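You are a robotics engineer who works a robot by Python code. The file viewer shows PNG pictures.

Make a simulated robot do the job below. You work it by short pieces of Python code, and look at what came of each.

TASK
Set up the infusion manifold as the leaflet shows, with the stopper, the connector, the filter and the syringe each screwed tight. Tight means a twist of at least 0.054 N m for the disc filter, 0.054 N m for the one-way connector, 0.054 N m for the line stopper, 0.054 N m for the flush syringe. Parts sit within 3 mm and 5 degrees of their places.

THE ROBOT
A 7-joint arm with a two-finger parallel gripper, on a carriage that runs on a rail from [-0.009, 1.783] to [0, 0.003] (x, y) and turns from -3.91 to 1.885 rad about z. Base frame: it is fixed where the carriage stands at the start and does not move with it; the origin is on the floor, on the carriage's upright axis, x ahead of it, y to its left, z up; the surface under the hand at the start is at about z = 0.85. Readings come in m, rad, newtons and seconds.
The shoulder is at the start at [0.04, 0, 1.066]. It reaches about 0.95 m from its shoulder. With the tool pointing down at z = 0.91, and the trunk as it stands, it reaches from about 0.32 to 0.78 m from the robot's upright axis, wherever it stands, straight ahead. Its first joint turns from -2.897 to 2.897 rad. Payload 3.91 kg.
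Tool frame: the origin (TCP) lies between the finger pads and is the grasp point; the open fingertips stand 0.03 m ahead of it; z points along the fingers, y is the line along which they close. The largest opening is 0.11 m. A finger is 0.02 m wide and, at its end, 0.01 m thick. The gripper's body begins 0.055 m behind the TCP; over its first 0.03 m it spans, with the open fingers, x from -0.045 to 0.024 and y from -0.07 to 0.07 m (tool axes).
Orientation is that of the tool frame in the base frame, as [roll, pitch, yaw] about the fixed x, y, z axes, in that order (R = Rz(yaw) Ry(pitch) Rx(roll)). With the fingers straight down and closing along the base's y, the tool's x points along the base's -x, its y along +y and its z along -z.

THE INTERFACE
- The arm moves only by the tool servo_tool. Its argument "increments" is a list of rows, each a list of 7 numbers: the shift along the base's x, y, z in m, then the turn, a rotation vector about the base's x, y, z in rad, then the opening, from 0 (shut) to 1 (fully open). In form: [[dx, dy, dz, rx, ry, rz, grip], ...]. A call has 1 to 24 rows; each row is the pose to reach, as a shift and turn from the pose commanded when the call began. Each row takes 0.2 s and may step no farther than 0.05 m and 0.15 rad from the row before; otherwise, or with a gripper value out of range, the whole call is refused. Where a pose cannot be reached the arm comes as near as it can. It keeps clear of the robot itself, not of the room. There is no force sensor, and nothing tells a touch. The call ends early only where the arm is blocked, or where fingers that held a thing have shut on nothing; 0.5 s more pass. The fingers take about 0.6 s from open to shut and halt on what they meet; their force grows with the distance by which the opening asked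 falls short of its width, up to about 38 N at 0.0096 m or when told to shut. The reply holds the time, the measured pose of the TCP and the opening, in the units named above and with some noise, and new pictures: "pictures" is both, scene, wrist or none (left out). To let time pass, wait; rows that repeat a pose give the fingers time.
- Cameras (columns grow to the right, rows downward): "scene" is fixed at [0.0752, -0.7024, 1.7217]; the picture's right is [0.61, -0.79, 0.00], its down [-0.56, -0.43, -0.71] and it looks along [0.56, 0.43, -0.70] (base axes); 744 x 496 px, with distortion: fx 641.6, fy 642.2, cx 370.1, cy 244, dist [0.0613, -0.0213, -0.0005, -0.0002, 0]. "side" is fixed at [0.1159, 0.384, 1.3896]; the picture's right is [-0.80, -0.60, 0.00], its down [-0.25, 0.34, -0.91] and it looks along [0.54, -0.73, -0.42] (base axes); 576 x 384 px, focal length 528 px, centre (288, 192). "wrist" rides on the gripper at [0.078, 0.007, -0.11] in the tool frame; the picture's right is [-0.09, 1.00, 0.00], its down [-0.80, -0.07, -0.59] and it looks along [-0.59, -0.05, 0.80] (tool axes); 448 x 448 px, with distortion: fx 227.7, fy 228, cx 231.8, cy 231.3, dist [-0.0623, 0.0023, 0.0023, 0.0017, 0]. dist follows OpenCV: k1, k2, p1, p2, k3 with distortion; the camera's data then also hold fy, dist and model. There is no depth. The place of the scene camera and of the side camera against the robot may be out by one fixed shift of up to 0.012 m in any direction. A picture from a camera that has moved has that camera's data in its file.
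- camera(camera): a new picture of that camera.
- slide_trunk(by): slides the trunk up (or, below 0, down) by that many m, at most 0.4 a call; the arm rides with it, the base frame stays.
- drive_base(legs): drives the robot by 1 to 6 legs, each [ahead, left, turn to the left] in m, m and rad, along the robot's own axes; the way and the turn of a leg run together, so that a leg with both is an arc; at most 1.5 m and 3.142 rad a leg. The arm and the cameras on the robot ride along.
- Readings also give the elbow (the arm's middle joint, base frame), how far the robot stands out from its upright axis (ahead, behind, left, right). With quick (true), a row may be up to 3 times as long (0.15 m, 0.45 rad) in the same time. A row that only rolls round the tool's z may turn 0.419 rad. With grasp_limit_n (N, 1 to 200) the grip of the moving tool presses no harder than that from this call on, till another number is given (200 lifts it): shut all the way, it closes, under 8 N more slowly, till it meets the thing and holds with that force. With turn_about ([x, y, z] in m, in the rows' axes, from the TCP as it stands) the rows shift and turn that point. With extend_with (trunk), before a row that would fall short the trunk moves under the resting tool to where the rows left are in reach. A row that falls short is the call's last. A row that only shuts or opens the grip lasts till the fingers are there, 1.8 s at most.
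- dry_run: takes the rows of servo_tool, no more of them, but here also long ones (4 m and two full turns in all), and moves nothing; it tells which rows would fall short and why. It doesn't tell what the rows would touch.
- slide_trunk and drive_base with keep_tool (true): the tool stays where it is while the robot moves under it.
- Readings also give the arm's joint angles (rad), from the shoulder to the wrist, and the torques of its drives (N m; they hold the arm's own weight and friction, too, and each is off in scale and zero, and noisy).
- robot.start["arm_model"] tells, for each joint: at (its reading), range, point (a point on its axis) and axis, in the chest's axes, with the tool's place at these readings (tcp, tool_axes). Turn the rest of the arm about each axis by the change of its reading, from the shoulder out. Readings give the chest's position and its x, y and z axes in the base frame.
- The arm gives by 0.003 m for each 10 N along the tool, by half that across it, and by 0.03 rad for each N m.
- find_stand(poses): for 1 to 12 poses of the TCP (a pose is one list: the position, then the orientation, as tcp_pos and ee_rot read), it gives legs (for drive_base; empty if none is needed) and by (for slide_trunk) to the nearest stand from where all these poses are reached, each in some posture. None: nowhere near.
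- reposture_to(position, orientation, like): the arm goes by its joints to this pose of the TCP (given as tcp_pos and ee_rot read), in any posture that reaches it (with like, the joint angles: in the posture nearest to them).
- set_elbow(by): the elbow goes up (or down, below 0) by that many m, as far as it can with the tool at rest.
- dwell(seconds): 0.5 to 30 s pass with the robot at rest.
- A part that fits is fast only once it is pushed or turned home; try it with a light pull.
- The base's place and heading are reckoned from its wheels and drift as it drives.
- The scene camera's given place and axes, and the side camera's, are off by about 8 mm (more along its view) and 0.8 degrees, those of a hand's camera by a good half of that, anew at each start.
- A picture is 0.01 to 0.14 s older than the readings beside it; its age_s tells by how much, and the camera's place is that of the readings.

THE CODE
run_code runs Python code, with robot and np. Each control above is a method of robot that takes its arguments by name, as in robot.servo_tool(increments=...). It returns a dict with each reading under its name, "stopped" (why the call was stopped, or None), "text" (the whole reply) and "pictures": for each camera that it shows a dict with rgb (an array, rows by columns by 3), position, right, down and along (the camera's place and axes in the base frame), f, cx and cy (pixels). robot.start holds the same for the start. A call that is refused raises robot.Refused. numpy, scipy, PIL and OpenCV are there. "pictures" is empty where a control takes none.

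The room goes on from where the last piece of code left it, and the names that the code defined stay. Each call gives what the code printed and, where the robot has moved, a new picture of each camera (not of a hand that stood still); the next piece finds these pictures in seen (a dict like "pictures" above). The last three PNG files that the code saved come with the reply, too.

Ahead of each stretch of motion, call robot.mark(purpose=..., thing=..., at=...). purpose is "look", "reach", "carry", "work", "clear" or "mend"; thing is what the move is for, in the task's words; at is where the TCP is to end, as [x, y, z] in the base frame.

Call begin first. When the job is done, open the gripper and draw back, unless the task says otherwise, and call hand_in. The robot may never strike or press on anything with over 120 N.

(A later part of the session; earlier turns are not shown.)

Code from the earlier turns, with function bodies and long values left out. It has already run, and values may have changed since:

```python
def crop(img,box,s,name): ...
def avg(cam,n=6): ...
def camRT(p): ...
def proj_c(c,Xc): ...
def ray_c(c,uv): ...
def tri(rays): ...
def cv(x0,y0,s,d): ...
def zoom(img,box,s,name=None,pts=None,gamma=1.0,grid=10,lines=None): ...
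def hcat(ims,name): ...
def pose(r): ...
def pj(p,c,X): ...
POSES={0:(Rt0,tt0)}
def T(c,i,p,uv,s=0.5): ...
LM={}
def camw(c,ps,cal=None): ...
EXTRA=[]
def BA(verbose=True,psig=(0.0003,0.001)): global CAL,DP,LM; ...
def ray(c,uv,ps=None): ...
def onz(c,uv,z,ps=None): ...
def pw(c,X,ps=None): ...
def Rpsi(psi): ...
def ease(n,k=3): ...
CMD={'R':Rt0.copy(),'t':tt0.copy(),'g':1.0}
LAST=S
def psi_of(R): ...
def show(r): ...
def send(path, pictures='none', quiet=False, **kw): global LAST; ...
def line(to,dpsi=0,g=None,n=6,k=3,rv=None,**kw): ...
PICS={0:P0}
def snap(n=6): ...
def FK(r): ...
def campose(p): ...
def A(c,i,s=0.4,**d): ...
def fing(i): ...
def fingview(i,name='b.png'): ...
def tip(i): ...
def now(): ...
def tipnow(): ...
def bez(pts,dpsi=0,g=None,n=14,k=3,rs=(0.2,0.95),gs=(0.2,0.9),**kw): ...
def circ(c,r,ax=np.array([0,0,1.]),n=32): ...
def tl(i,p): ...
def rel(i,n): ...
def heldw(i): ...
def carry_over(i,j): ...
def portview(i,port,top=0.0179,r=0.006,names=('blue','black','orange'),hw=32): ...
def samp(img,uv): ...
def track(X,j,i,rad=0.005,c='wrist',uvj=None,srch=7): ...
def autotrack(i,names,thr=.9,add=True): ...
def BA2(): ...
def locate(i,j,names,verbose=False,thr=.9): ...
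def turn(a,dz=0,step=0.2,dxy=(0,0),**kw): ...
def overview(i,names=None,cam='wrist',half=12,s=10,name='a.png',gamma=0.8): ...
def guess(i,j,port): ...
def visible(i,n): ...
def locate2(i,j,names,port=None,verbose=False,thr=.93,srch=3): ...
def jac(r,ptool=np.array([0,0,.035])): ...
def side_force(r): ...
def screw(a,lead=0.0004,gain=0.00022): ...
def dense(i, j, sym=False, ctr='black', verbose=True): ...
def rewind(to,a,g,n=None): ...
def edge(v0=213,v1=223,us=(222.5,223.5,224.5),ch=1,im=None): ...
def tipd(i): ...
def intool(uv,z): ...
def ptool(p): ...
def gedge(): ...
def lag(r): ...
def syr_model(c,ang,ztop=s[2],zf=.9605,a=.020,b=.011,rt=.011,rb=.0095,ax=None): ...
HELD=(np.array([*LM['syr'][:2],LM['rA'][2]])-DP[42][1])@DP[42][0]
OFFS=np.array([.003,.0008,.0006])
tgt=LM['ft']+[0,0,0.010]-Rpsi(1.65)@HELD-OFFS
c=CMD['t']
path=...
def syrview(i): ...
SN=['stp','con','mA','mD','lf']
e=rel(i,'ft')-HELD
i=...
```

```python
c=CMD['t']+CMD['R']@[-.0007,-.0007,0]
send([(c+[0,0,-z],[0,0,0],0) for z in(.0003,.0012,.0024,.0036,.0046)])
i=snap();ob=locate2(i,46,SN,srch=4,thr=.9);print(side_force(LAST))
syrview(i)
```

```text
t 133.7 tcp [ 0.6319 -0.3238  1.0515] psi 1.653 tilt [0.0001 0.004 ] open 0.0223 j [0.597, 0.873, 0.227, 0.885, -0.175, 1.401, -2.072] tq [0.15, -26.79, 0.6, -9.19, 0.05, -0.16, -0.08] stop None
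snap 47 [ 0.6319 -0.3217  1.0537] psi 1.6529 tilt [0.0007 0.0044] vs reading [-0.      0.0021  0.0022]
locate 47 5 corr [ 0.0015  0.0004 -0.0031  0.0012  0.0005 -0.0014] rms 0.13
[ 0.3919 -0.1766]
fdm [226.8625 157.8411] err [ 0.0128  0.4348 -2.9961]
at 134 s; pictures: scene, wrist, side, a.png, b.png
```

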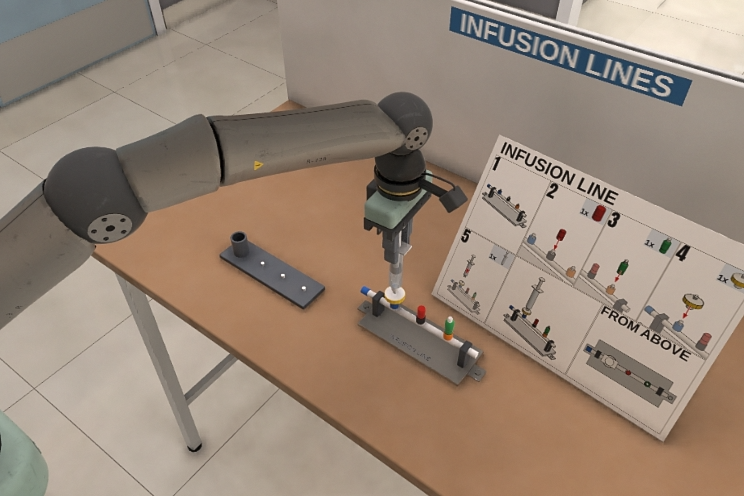

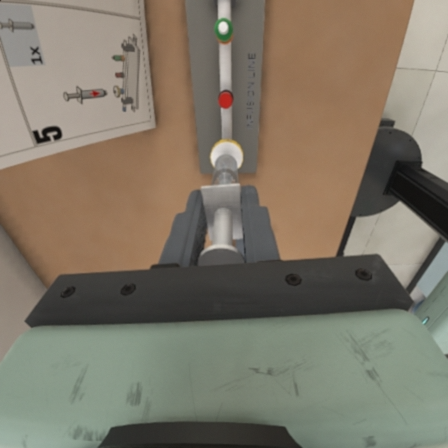

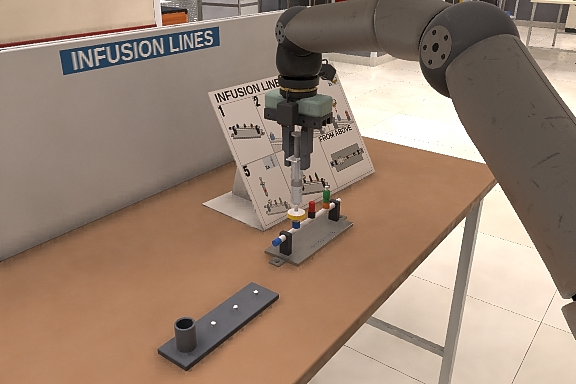

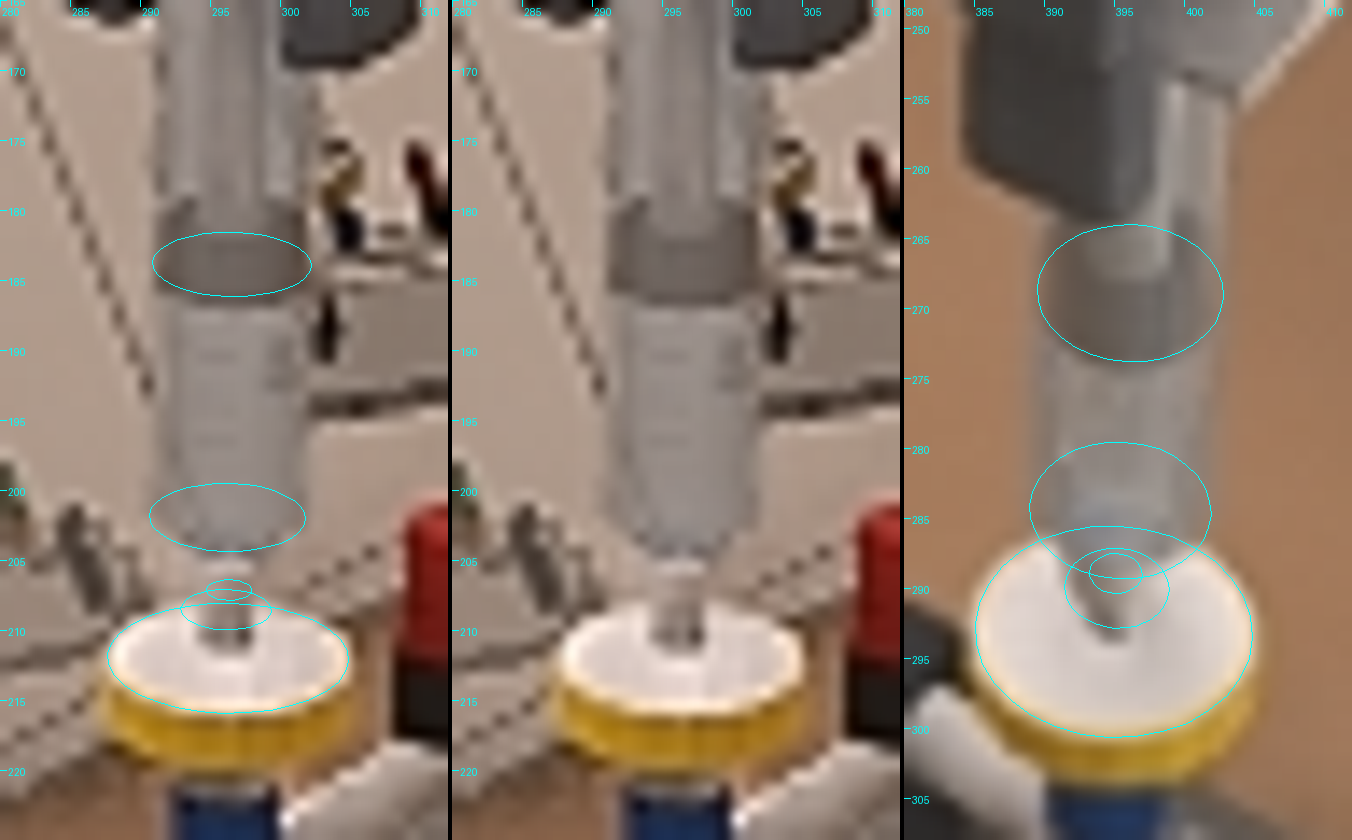

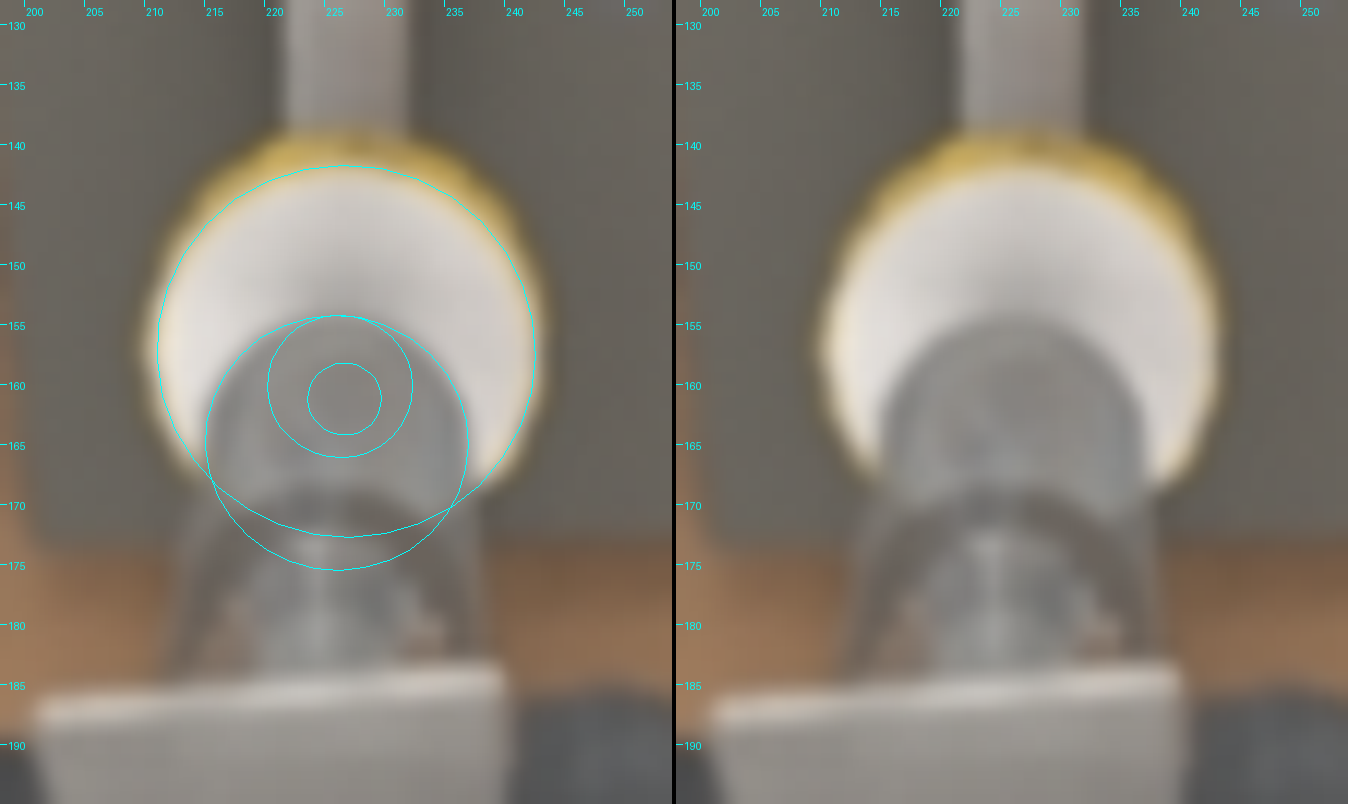

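```python
line(CMD['t']+[0,0,-.002],n=2,k=1)
i=snap();ob=locate2(i,47,SN,srch=4,thr=.9);print(side_force(LAST))
syrview(i)
```

```text
t 134.2 tcp [ 0.6308 -0.3227  1.0511] psi 1.653 tilt [0.0002 0.002 ] open 0.0223 j [0.597, 0.871, 0.227, 0.89, -0.175, 1.396, -2.072] tq [1.06, -25.64, 0.75, -7.41, 0.13, -0.13, -0.09] stop None
snap 48 [ 0.6333 -0.3213  1.051 ] psi 1.6531 tilt [0.0021 0.0021] vs reading [ 0.0025  0.0014 -0.0001]
locate 48 5 corr [ 0.0004 -0.0007 -0.0014 -0.002   0.0001  0.0017] rms 0.09
[ 0.278  -0.1177]
fdm [226.5827 158.0272] err [ 0.2262  0.1644 -4.0332]
at 134 s; pictures: scene, wrist, side, a.png, b.png
```

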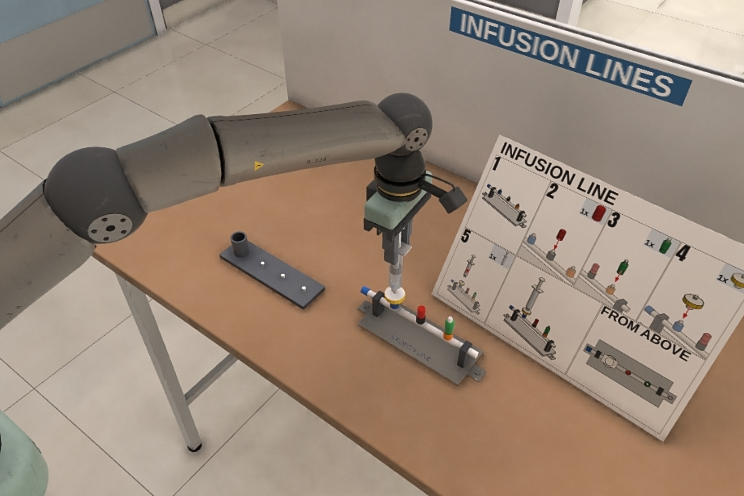

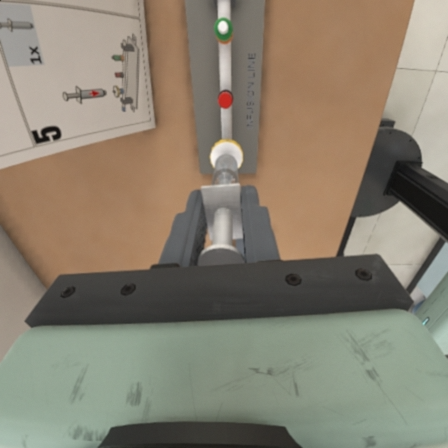

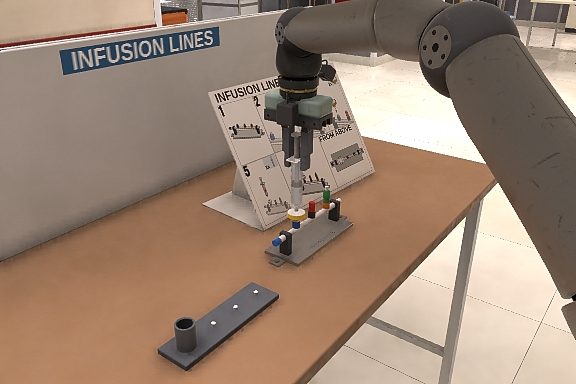

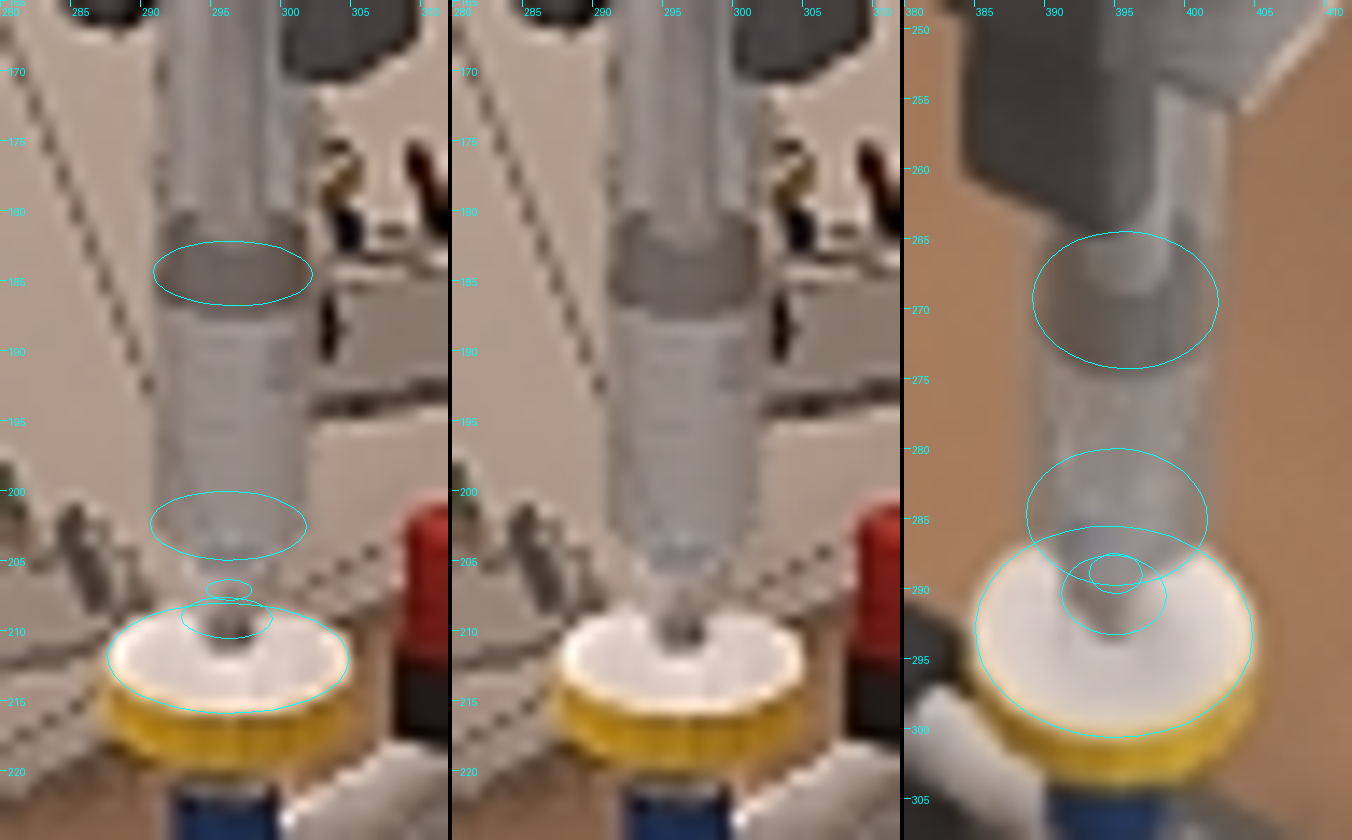

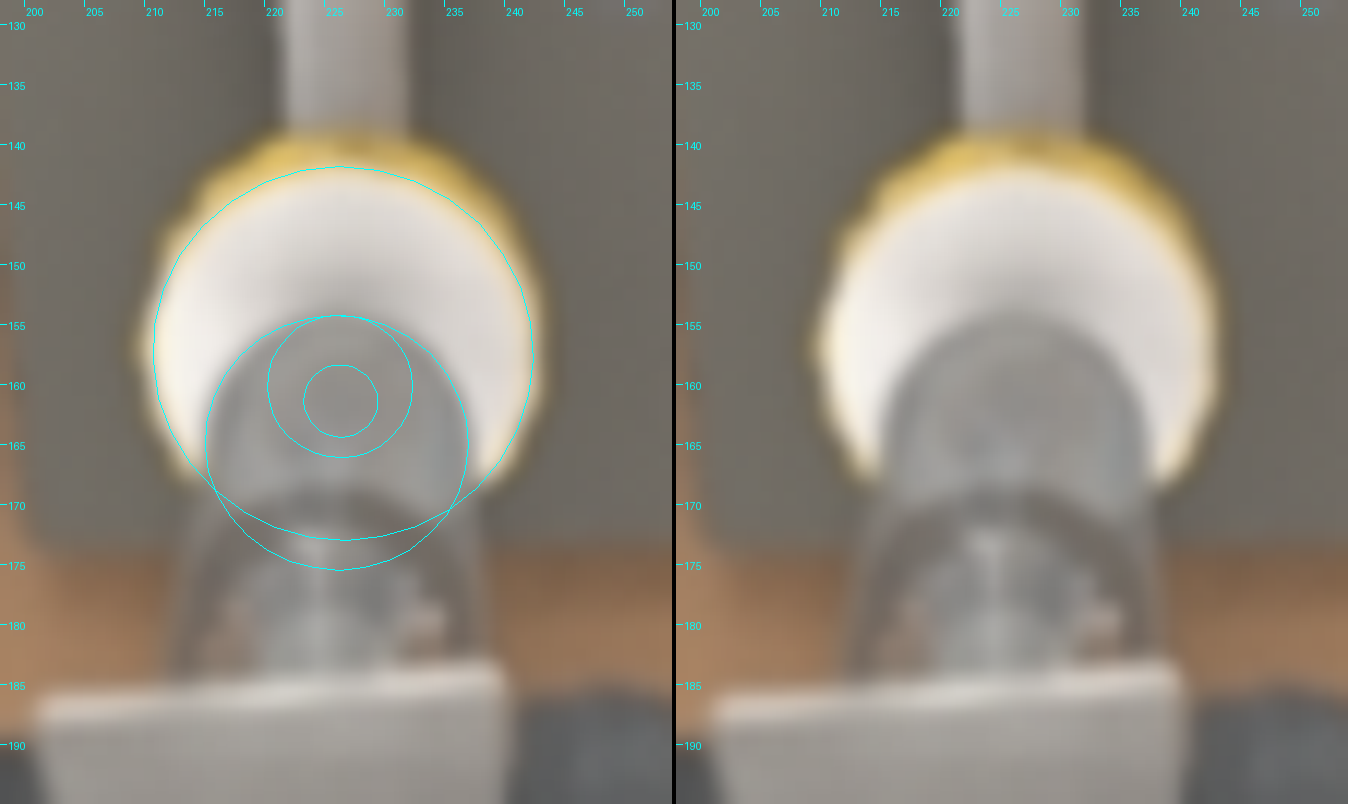

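```python
robot.mark(purpose='work',thing='flush syringe',at=[0.632,-0.322,1.047])
C_SY=CMD['t'].copy();print(C_SY)
c=CMD['t'].copy()
r=send([(c+[0,0,-.0012],[0,0,0],0)]+[(c+[0,0,-.0012-.0005*a],[0,0,-a],0) for a in np.arange(1,9)*.145]);TOT=1.16;print(side_force(r))
r=screw(np.pi-1.16,lead=0.0005,gain=0.00015);TOT=np.pi
i=snap(6)
hcat([zoom(PICS[j]['side']['rgb'],(280,150,312,225),12,grid=5,gamma=1) for j in(48,i)]+[zoom(PICS[j]['wrist']['rgb'],(198,128,254,265),6,grid=5,gamma=1) for j in(48,i)],'a.png')
```

```text
[ 0.63   -0.3218  1.049 ]
t 136.4 tcp [ 0.632  -0.3213  1.0509] psi 0.494 tilt [0.0041 0.0029] open 0.0223 j [0.506, 0.859, 0.014, 0.901, -0.009, 1.379, -0.988] tq [0.87, -22.91, -0.85, -6.49, 0.05, -0.18, -0.09] stop None
[ 0.337  -0.3675]
psi -1.49 z 1.0497 cmdz 1.0463 j7 0.866 tq [0.83, -21.77, -2.84, -6.72, 0.12, -0.37, -0.09] F [ 0.9 -0.6] open 0.0223
snap 49 [ 0.6333 -0.321   1.0491] psi -1.4881 tilt [ 0.0016 -0.0006] vs reading [ 0.0016  0.0009 -0.0006]
at 140 s; pictures: scene, wrist, side, a.png
```

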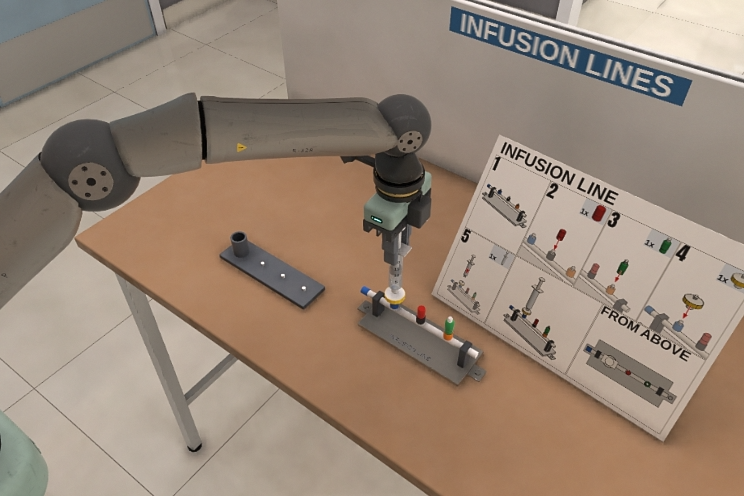

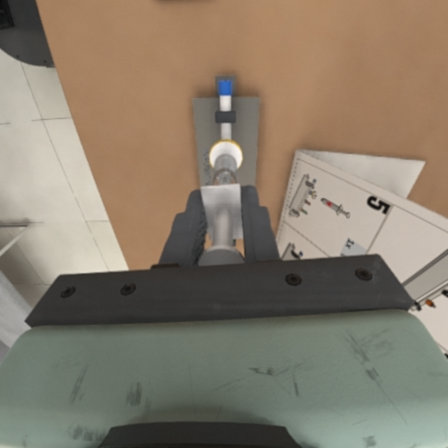

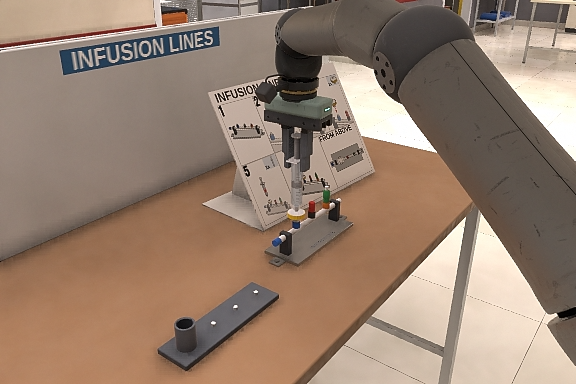

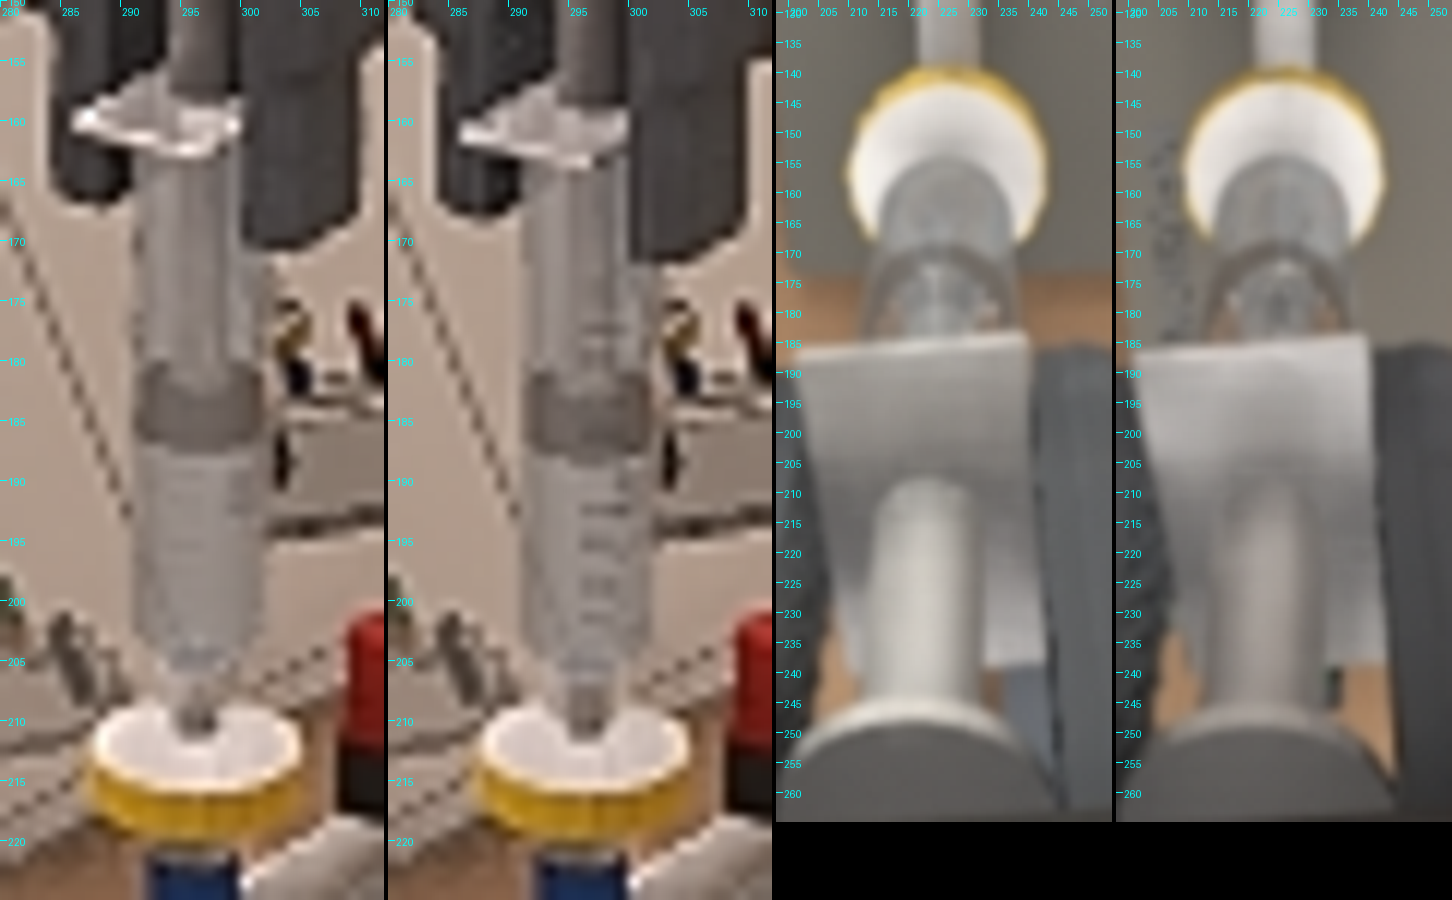

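```python
for a in (1.015,0.58,0.435):
    r=screw(a,lead=0.0003,gain=0.00015);TOT+=a;print('   tot %.2f lag %.4f'%(TOT,lag(r)))
    if r['joint torques'][6]>-0.04: break
else:
    i=snap(4)
    r=rewind([C_SY[0]-.0003,C_SY[1]+.0003,1.0465],1.5*np.pi,0.56)
i=snap(6)
M=[(l-DP[42][1])@DP[42][0]-[HELD[0],HELD[1],0] for l in syr_model(LM['syr'],psi_of(DP[42][0])+np.pi/2,zf=.960,a=.020,rb=.0103)]
hcat([zoom(PICS[j]['side']['rgb'],(275,130,317,225),9,grid=5,gamma=1) for j in(i-1,i)]+[zoom(PICS[j]['wrist']['rgb'],(178,128,270,265),7,grid=5,gamma=1,lines=[ptool(l) for l in M]) for j in(i,)],'a.png')
```

```text
psi -2.50 z 1.0488 cmdz 1.0460 j7 1.819 tq [0.48, -23.27, -3.55, -6.16, 0.04, -0.09, -0.12] F [ 0.1 -0.2] open 0.0223
   tot 4.16 lag 0.0050
psi -3.09 z 1.0485 cmdz 1.0458 j7 2.368 tq [0.34, -23.56, -3.99, -6.33, 0.22, 0.05, -0.11] F [0.1 0.5] open 0.0223
   tot 4.74 lag 0.0000
psi 2.77 z 1.048 cmdz 1.0456 j7 2.777 tq [-0.23, -21.83, -3.44, -5.11, 0.43, -0.17, -0.09] F [1.1 0.6] open 0.0223
   tot 5.17 lag 0.0060
snap 50 [ 0.6342 -0.3206  1.0485] psi 2.7671 tilt [ 0.0029 -0.0046] vs reading [0.0026 0.0014 0.0005]
t 147.1 tcp [ 0.6325 -0.3226  1.0479] psi 1.198 tilt [-0.      0.0043] open 0.0617 j [0.579, 0.873, 0.183, 0.892, -0.14, 1.389, -1.632] tq [0.64, -26.84, 0.29, -8.5, 0.16, -0.05, -0.07] stop None
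snap 51 [ 0.6338 -0.3211  1.0462] psi 1.1955 tilt [-0.0019  0.0027] vs reading [ 0.0013  0.0015 -0.0017]
at 147 s; pictures: scene, wrist, side, a.png
```

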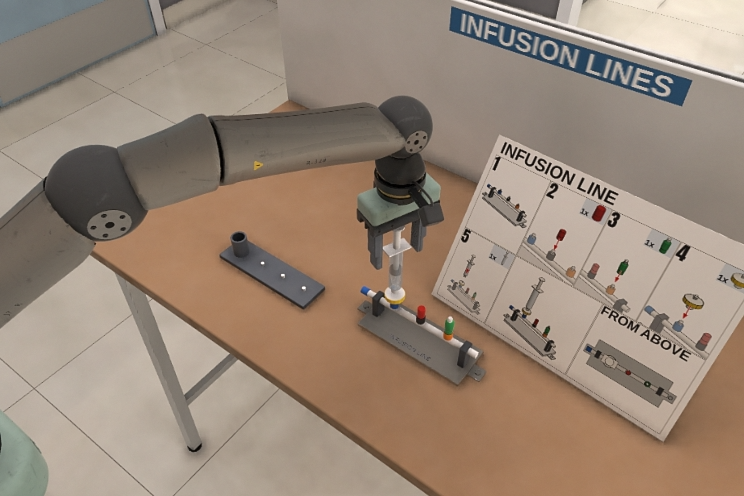

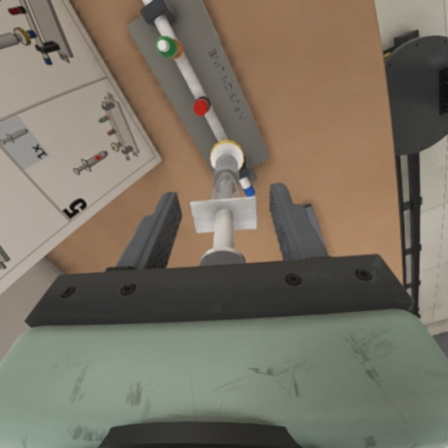

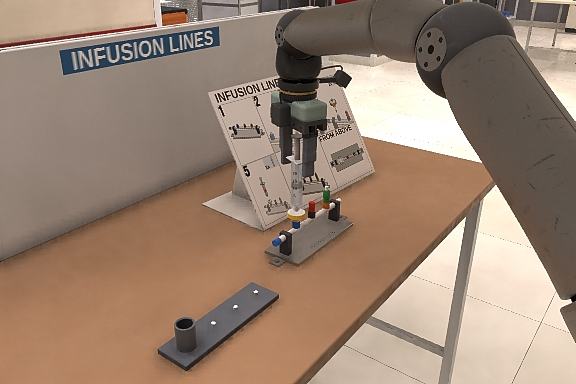

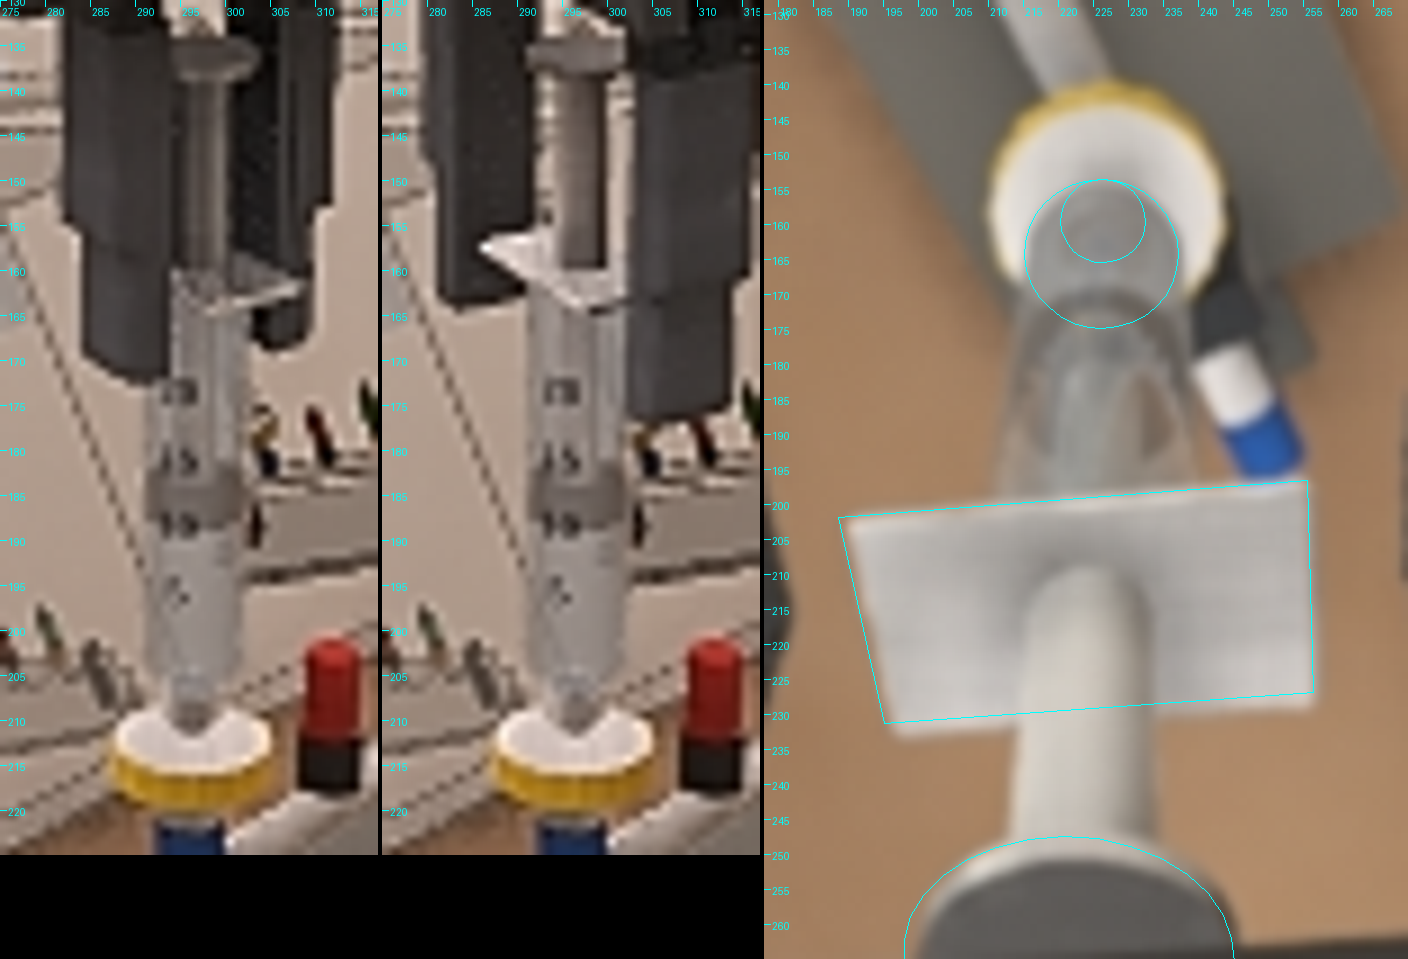

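```python
c=CMD['t']+CMD['R']@[-.0008,.0005,0]
send([(c,[0,0,0],.43),(c,[0,0,0],0)],grasp_limit_n=7)
HELD_S=HELD.copy();HELD=np.array([0,0,.012])
FL=[avg('wrist',3)['rgb']]
for k,a in enumerate((1.45,1.16,1.015,.29,.14,.12,.07,.06,.06,.06,.06,.06)):
    r=screw(a,lead=0.0005+(0.0003 if k==0 else 0),gain=0.00012 if k<3 else .00005);TOT+=a;print('   tot %.2f lag %.4f'%(TOT,lag(r)))
    if r['joint torques'][6]>0.03 or r['joint angles'][6]>2.9: break
i=snap(4);FL.append(PICS[i]['wrist']['rgb'])
hcat([zoom(PICS[i]['side']['rgb'],(275,130,317,225),9,grid=5,gamma=1)]+[zoom(im,(178,128,270,265),6,grid=5,gamma=1,lines=[ptool(l) for l in M]) for im in FL],'a.png')
```

```text
t 149.1 tcp [ 0.632  -0.3211  1.0456] psi 1.189 tilt [-0.0026  0.0032] open 0.0397 j [0.578, 0.867, 0.182, 0.904, -0.138, 1.382, -1.623] tq [0.57, -26.65, 0.47, -8.4, 0.1, 0.07, -0.12] stop None
psi -0.26 z 1.0462 cmdz 1.0453 j7 -0.276 tq [1.43, -25.18, -1.52, -6.84, -0.03, 0.26, -0.08] F [-1.5  0. ] open 0.0394
   tot 6.62 lag 0.0026
psi -1.42 z 1.0446 cmdz 1.0448 j7 0.799 tq [-0.39, -26.38, -1.69, -7.71, 0.55, 0.36, -0.12] F [-0.3  2.6] open 0.0394
   tot 7.78 lag -0.0014
psi -2.43 z 1.0448 cmdz 1.0443 j7 1.745 tq [0.56, -27.15, -3.87, -7.48, 0.18, 0.07, -0.12] F [-0.1  0.5] open 0.0393
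   tot 8.80 lag 0.0026
psi -2.73 z 1.0447 cmdz 1.0441 j7 2.021 tq [0.13, -24.31, -3.91, -6.66, 0.14, 0.06, -0.07] F [-0.1  0.6] open 0.0393
   tot 9.09 lag -0.0014
psi -2.86 z 1.0446 cmdz 1.0440 j7 2.15 tq [0.22, -26.26, -4.37, -7.07, 0.19, 0.04, -0.05] F [0.1 0.6] open 0.0393
   tot 9.23 lag 0.0016
psi -2.98 z 1.0449 cmdz 1.0440 j7 2.267 tq [-0.35, -26.33, -3.75, -8.19, 0.61, 0.06, -0.02] F [1.2 1.9] open 0.0393
   tot 9.35 lag 0.0016
psi -3.06 z 1.0449 cmdz 1.0439 j7 2.335 tq [-0.14, -26.37, -4.0, -7.62, 0.43, 0.09, 0.01] F [0.6 1.4] open 0.0393
   tot 9.42 lag -0.0024
psi -3.11 z 1.0449 cmdz 1.0439 j7 2.382 tq [0.77, -26.03, -4.53, -7.46, 0.36, 0.19, 0.27] F [-0.1  1.2] open 0.0399
   tot 9.48 lag 0.0076
snap 52 [ 0.6338 -0.3197  1.0435] psi -3.1041 tilt [-0.0002 -0.0003] vs reading [ 0.0025  0.0026 -0.0014]
at 158 s; pictures: scene, wrist, side, a.png
```

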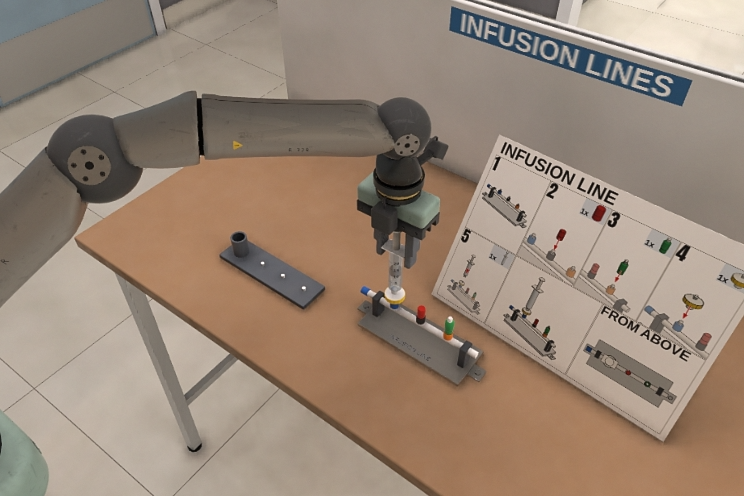

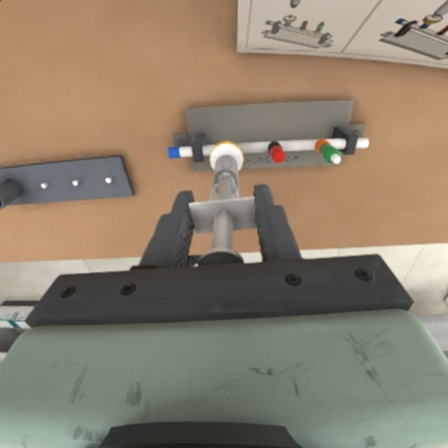

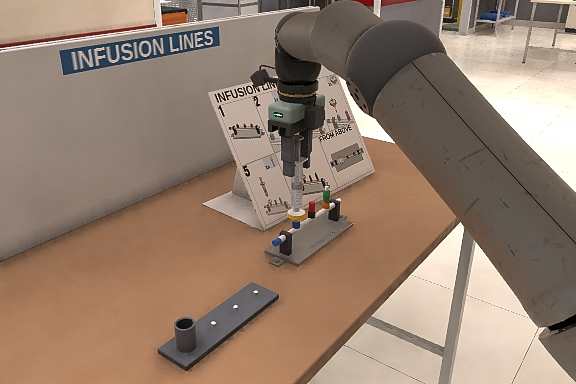

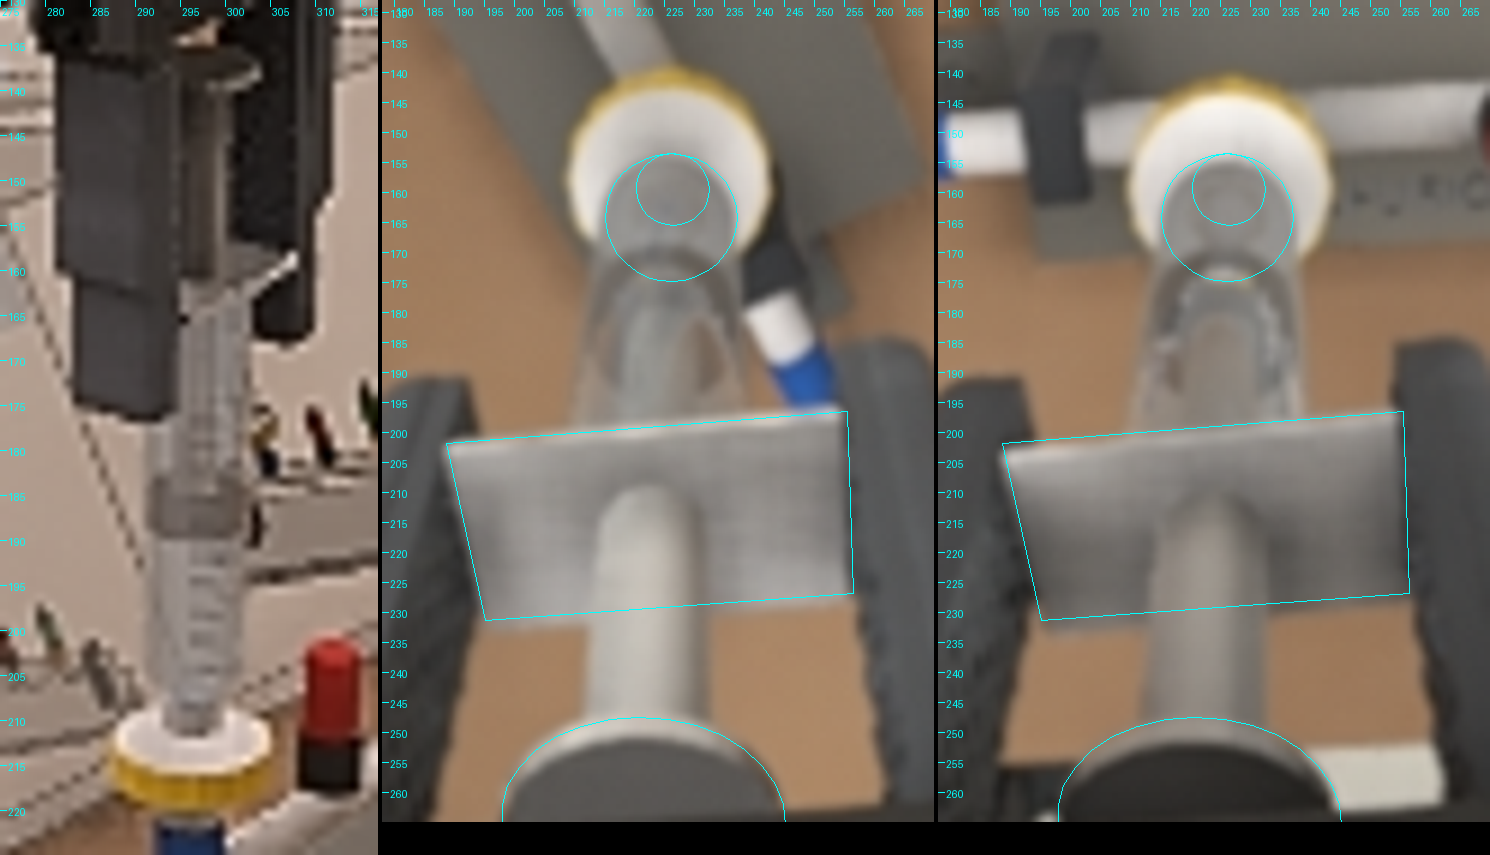

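```python
c=CMD['t'].copy()
r=line(c+[0,0,.003],n=2,k=1)
if r['tcp_pos'][2]<1.0468:
    robot.mark(purpose='clear',thing='flush syringe',at=[0.53,-0.20,1.19])
    send([(c+[0,0,z],[0,0,0],.58) for z in(0.0005,0.0005,.001,.008,.024,.048,.075)]+[(c+d,[0,0,0],g) for d,g in(([-.004,.004,.102],.66),([-.018,.02,.124],.76),([-.042,.049,.138],.86),([-.07,.083,.144],.95),([-.09,.108,.146],1),([-.1,.12,.146],1))])
    i=snap(8)
    zoom(PICS[i]['side']['rgb'],(258,122,362,272),7,'a.png',grid=10,gamma=.9,pts=pw('side',[[*LM['blue'][:2],z] for z in(.96,1.0,1.035,1.077)]+[LM['stp'],LM['con']]))
    zoom(PICS[i]['scene']['rgb'],(345,205,500,395),6,'b.png',grid=10,gamma=.9,pts=pw('scene',[[*LM['blue'][:2],z] for z in(.96,1.0,1.035,1.077)]+[LM['stp'],LM['con']]))
```

```text
t 158.4 tcp [ 0.6316 -0.3225  1.0449] psi -3.107 tilt [-0.002   0.0005] open 0.0398 j [0.234, 0.932, -0.634, 0.902, 0.501, 1.433, 2.382] tq [0.64, -31.64, -5.27, -9.55, 0.33, -0.17, 0.23] stop None
t 161.5 tcp [ 0.5311 -0.2016  1.1901] psi -3.115 tilt [ 0.0031 -0.0035] open 0.1101 j [-0.112, 0.433, -0.731, 1.354, 0.286, 1.456, 2.512] tq [0.95, -16.85, -3.01, -8.41, 0.25, 0.07, -0.19] stop None
snap 53 [ 0.5322 -0.1997  1.1896] psi -3.1134 tilt [ 0.003  -0.0017] vs reading [ 0.0011  0.0019 -0.0005]
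at 162 s; pictures: scene, wrist, side, a.png, b.png
```

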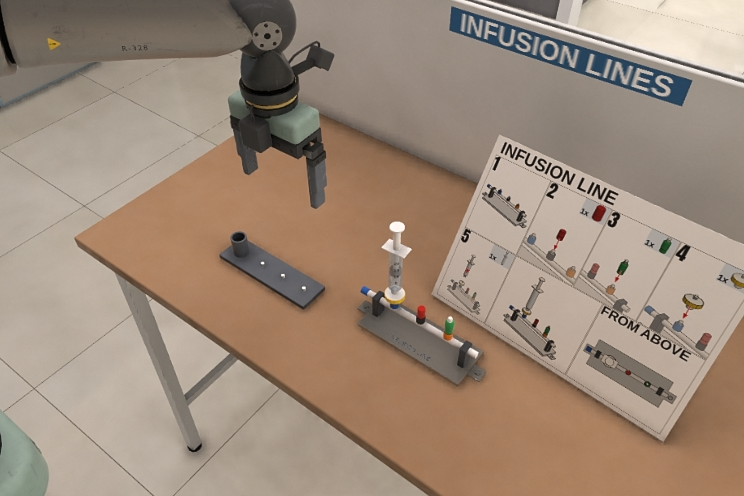

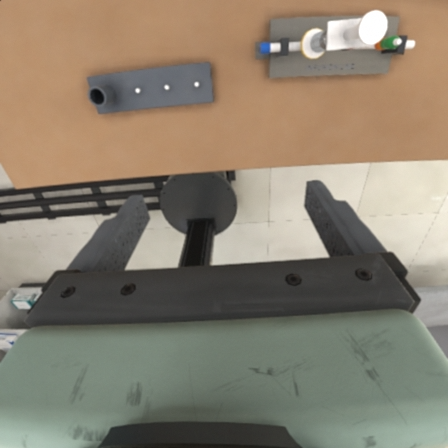

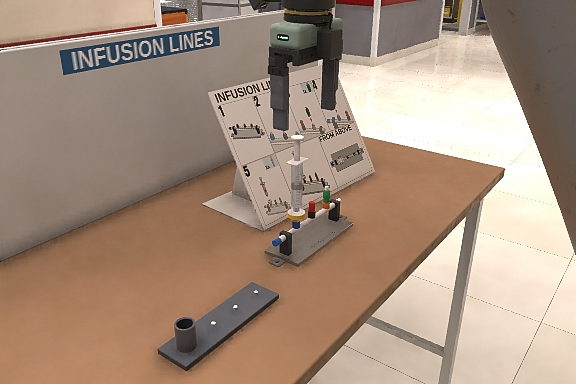

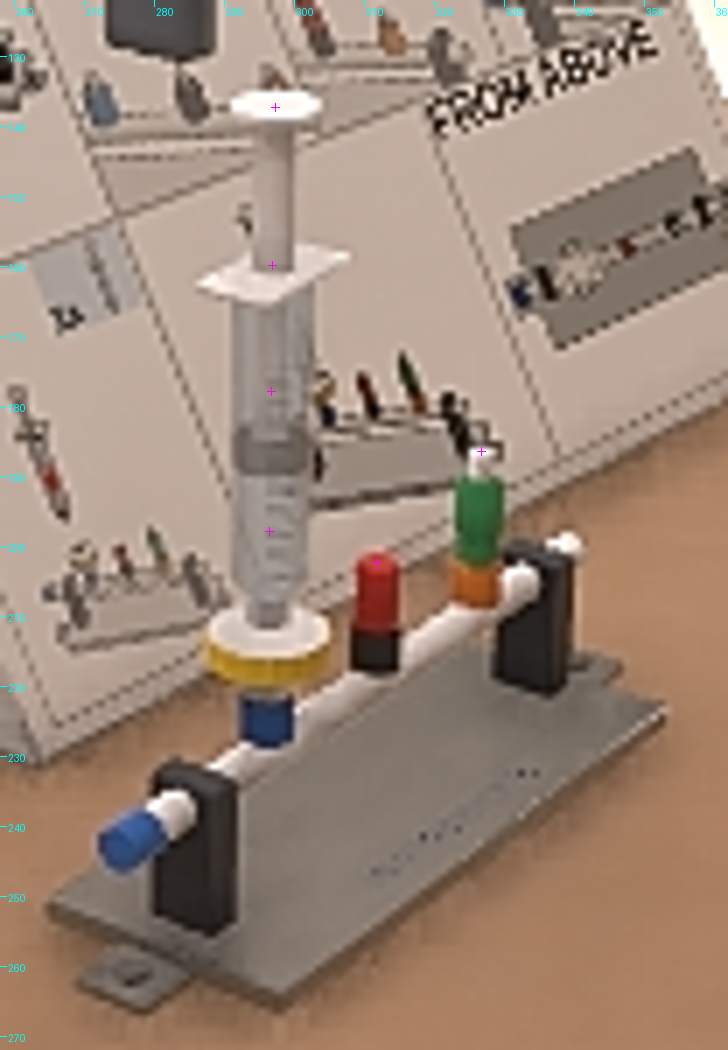

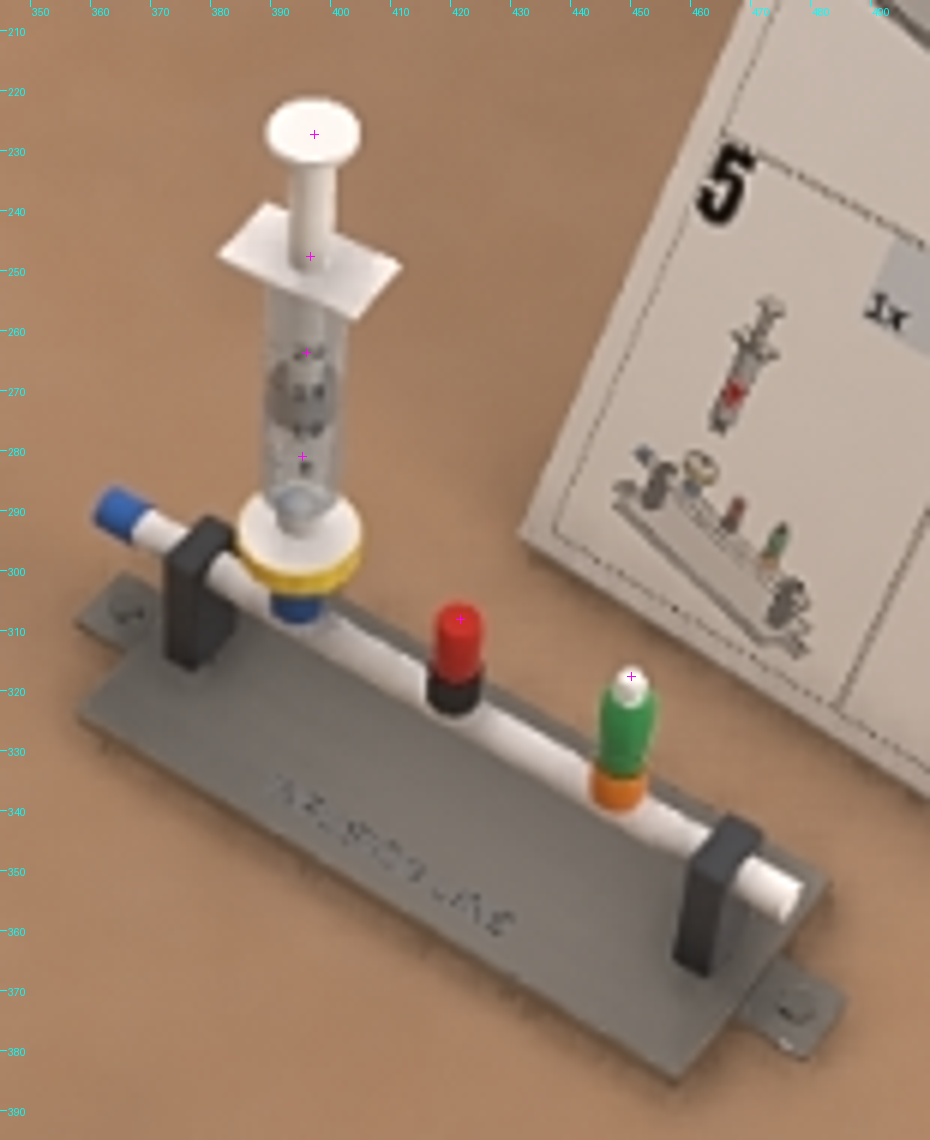

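Request:
hand_in()

```text
Handed in.
```

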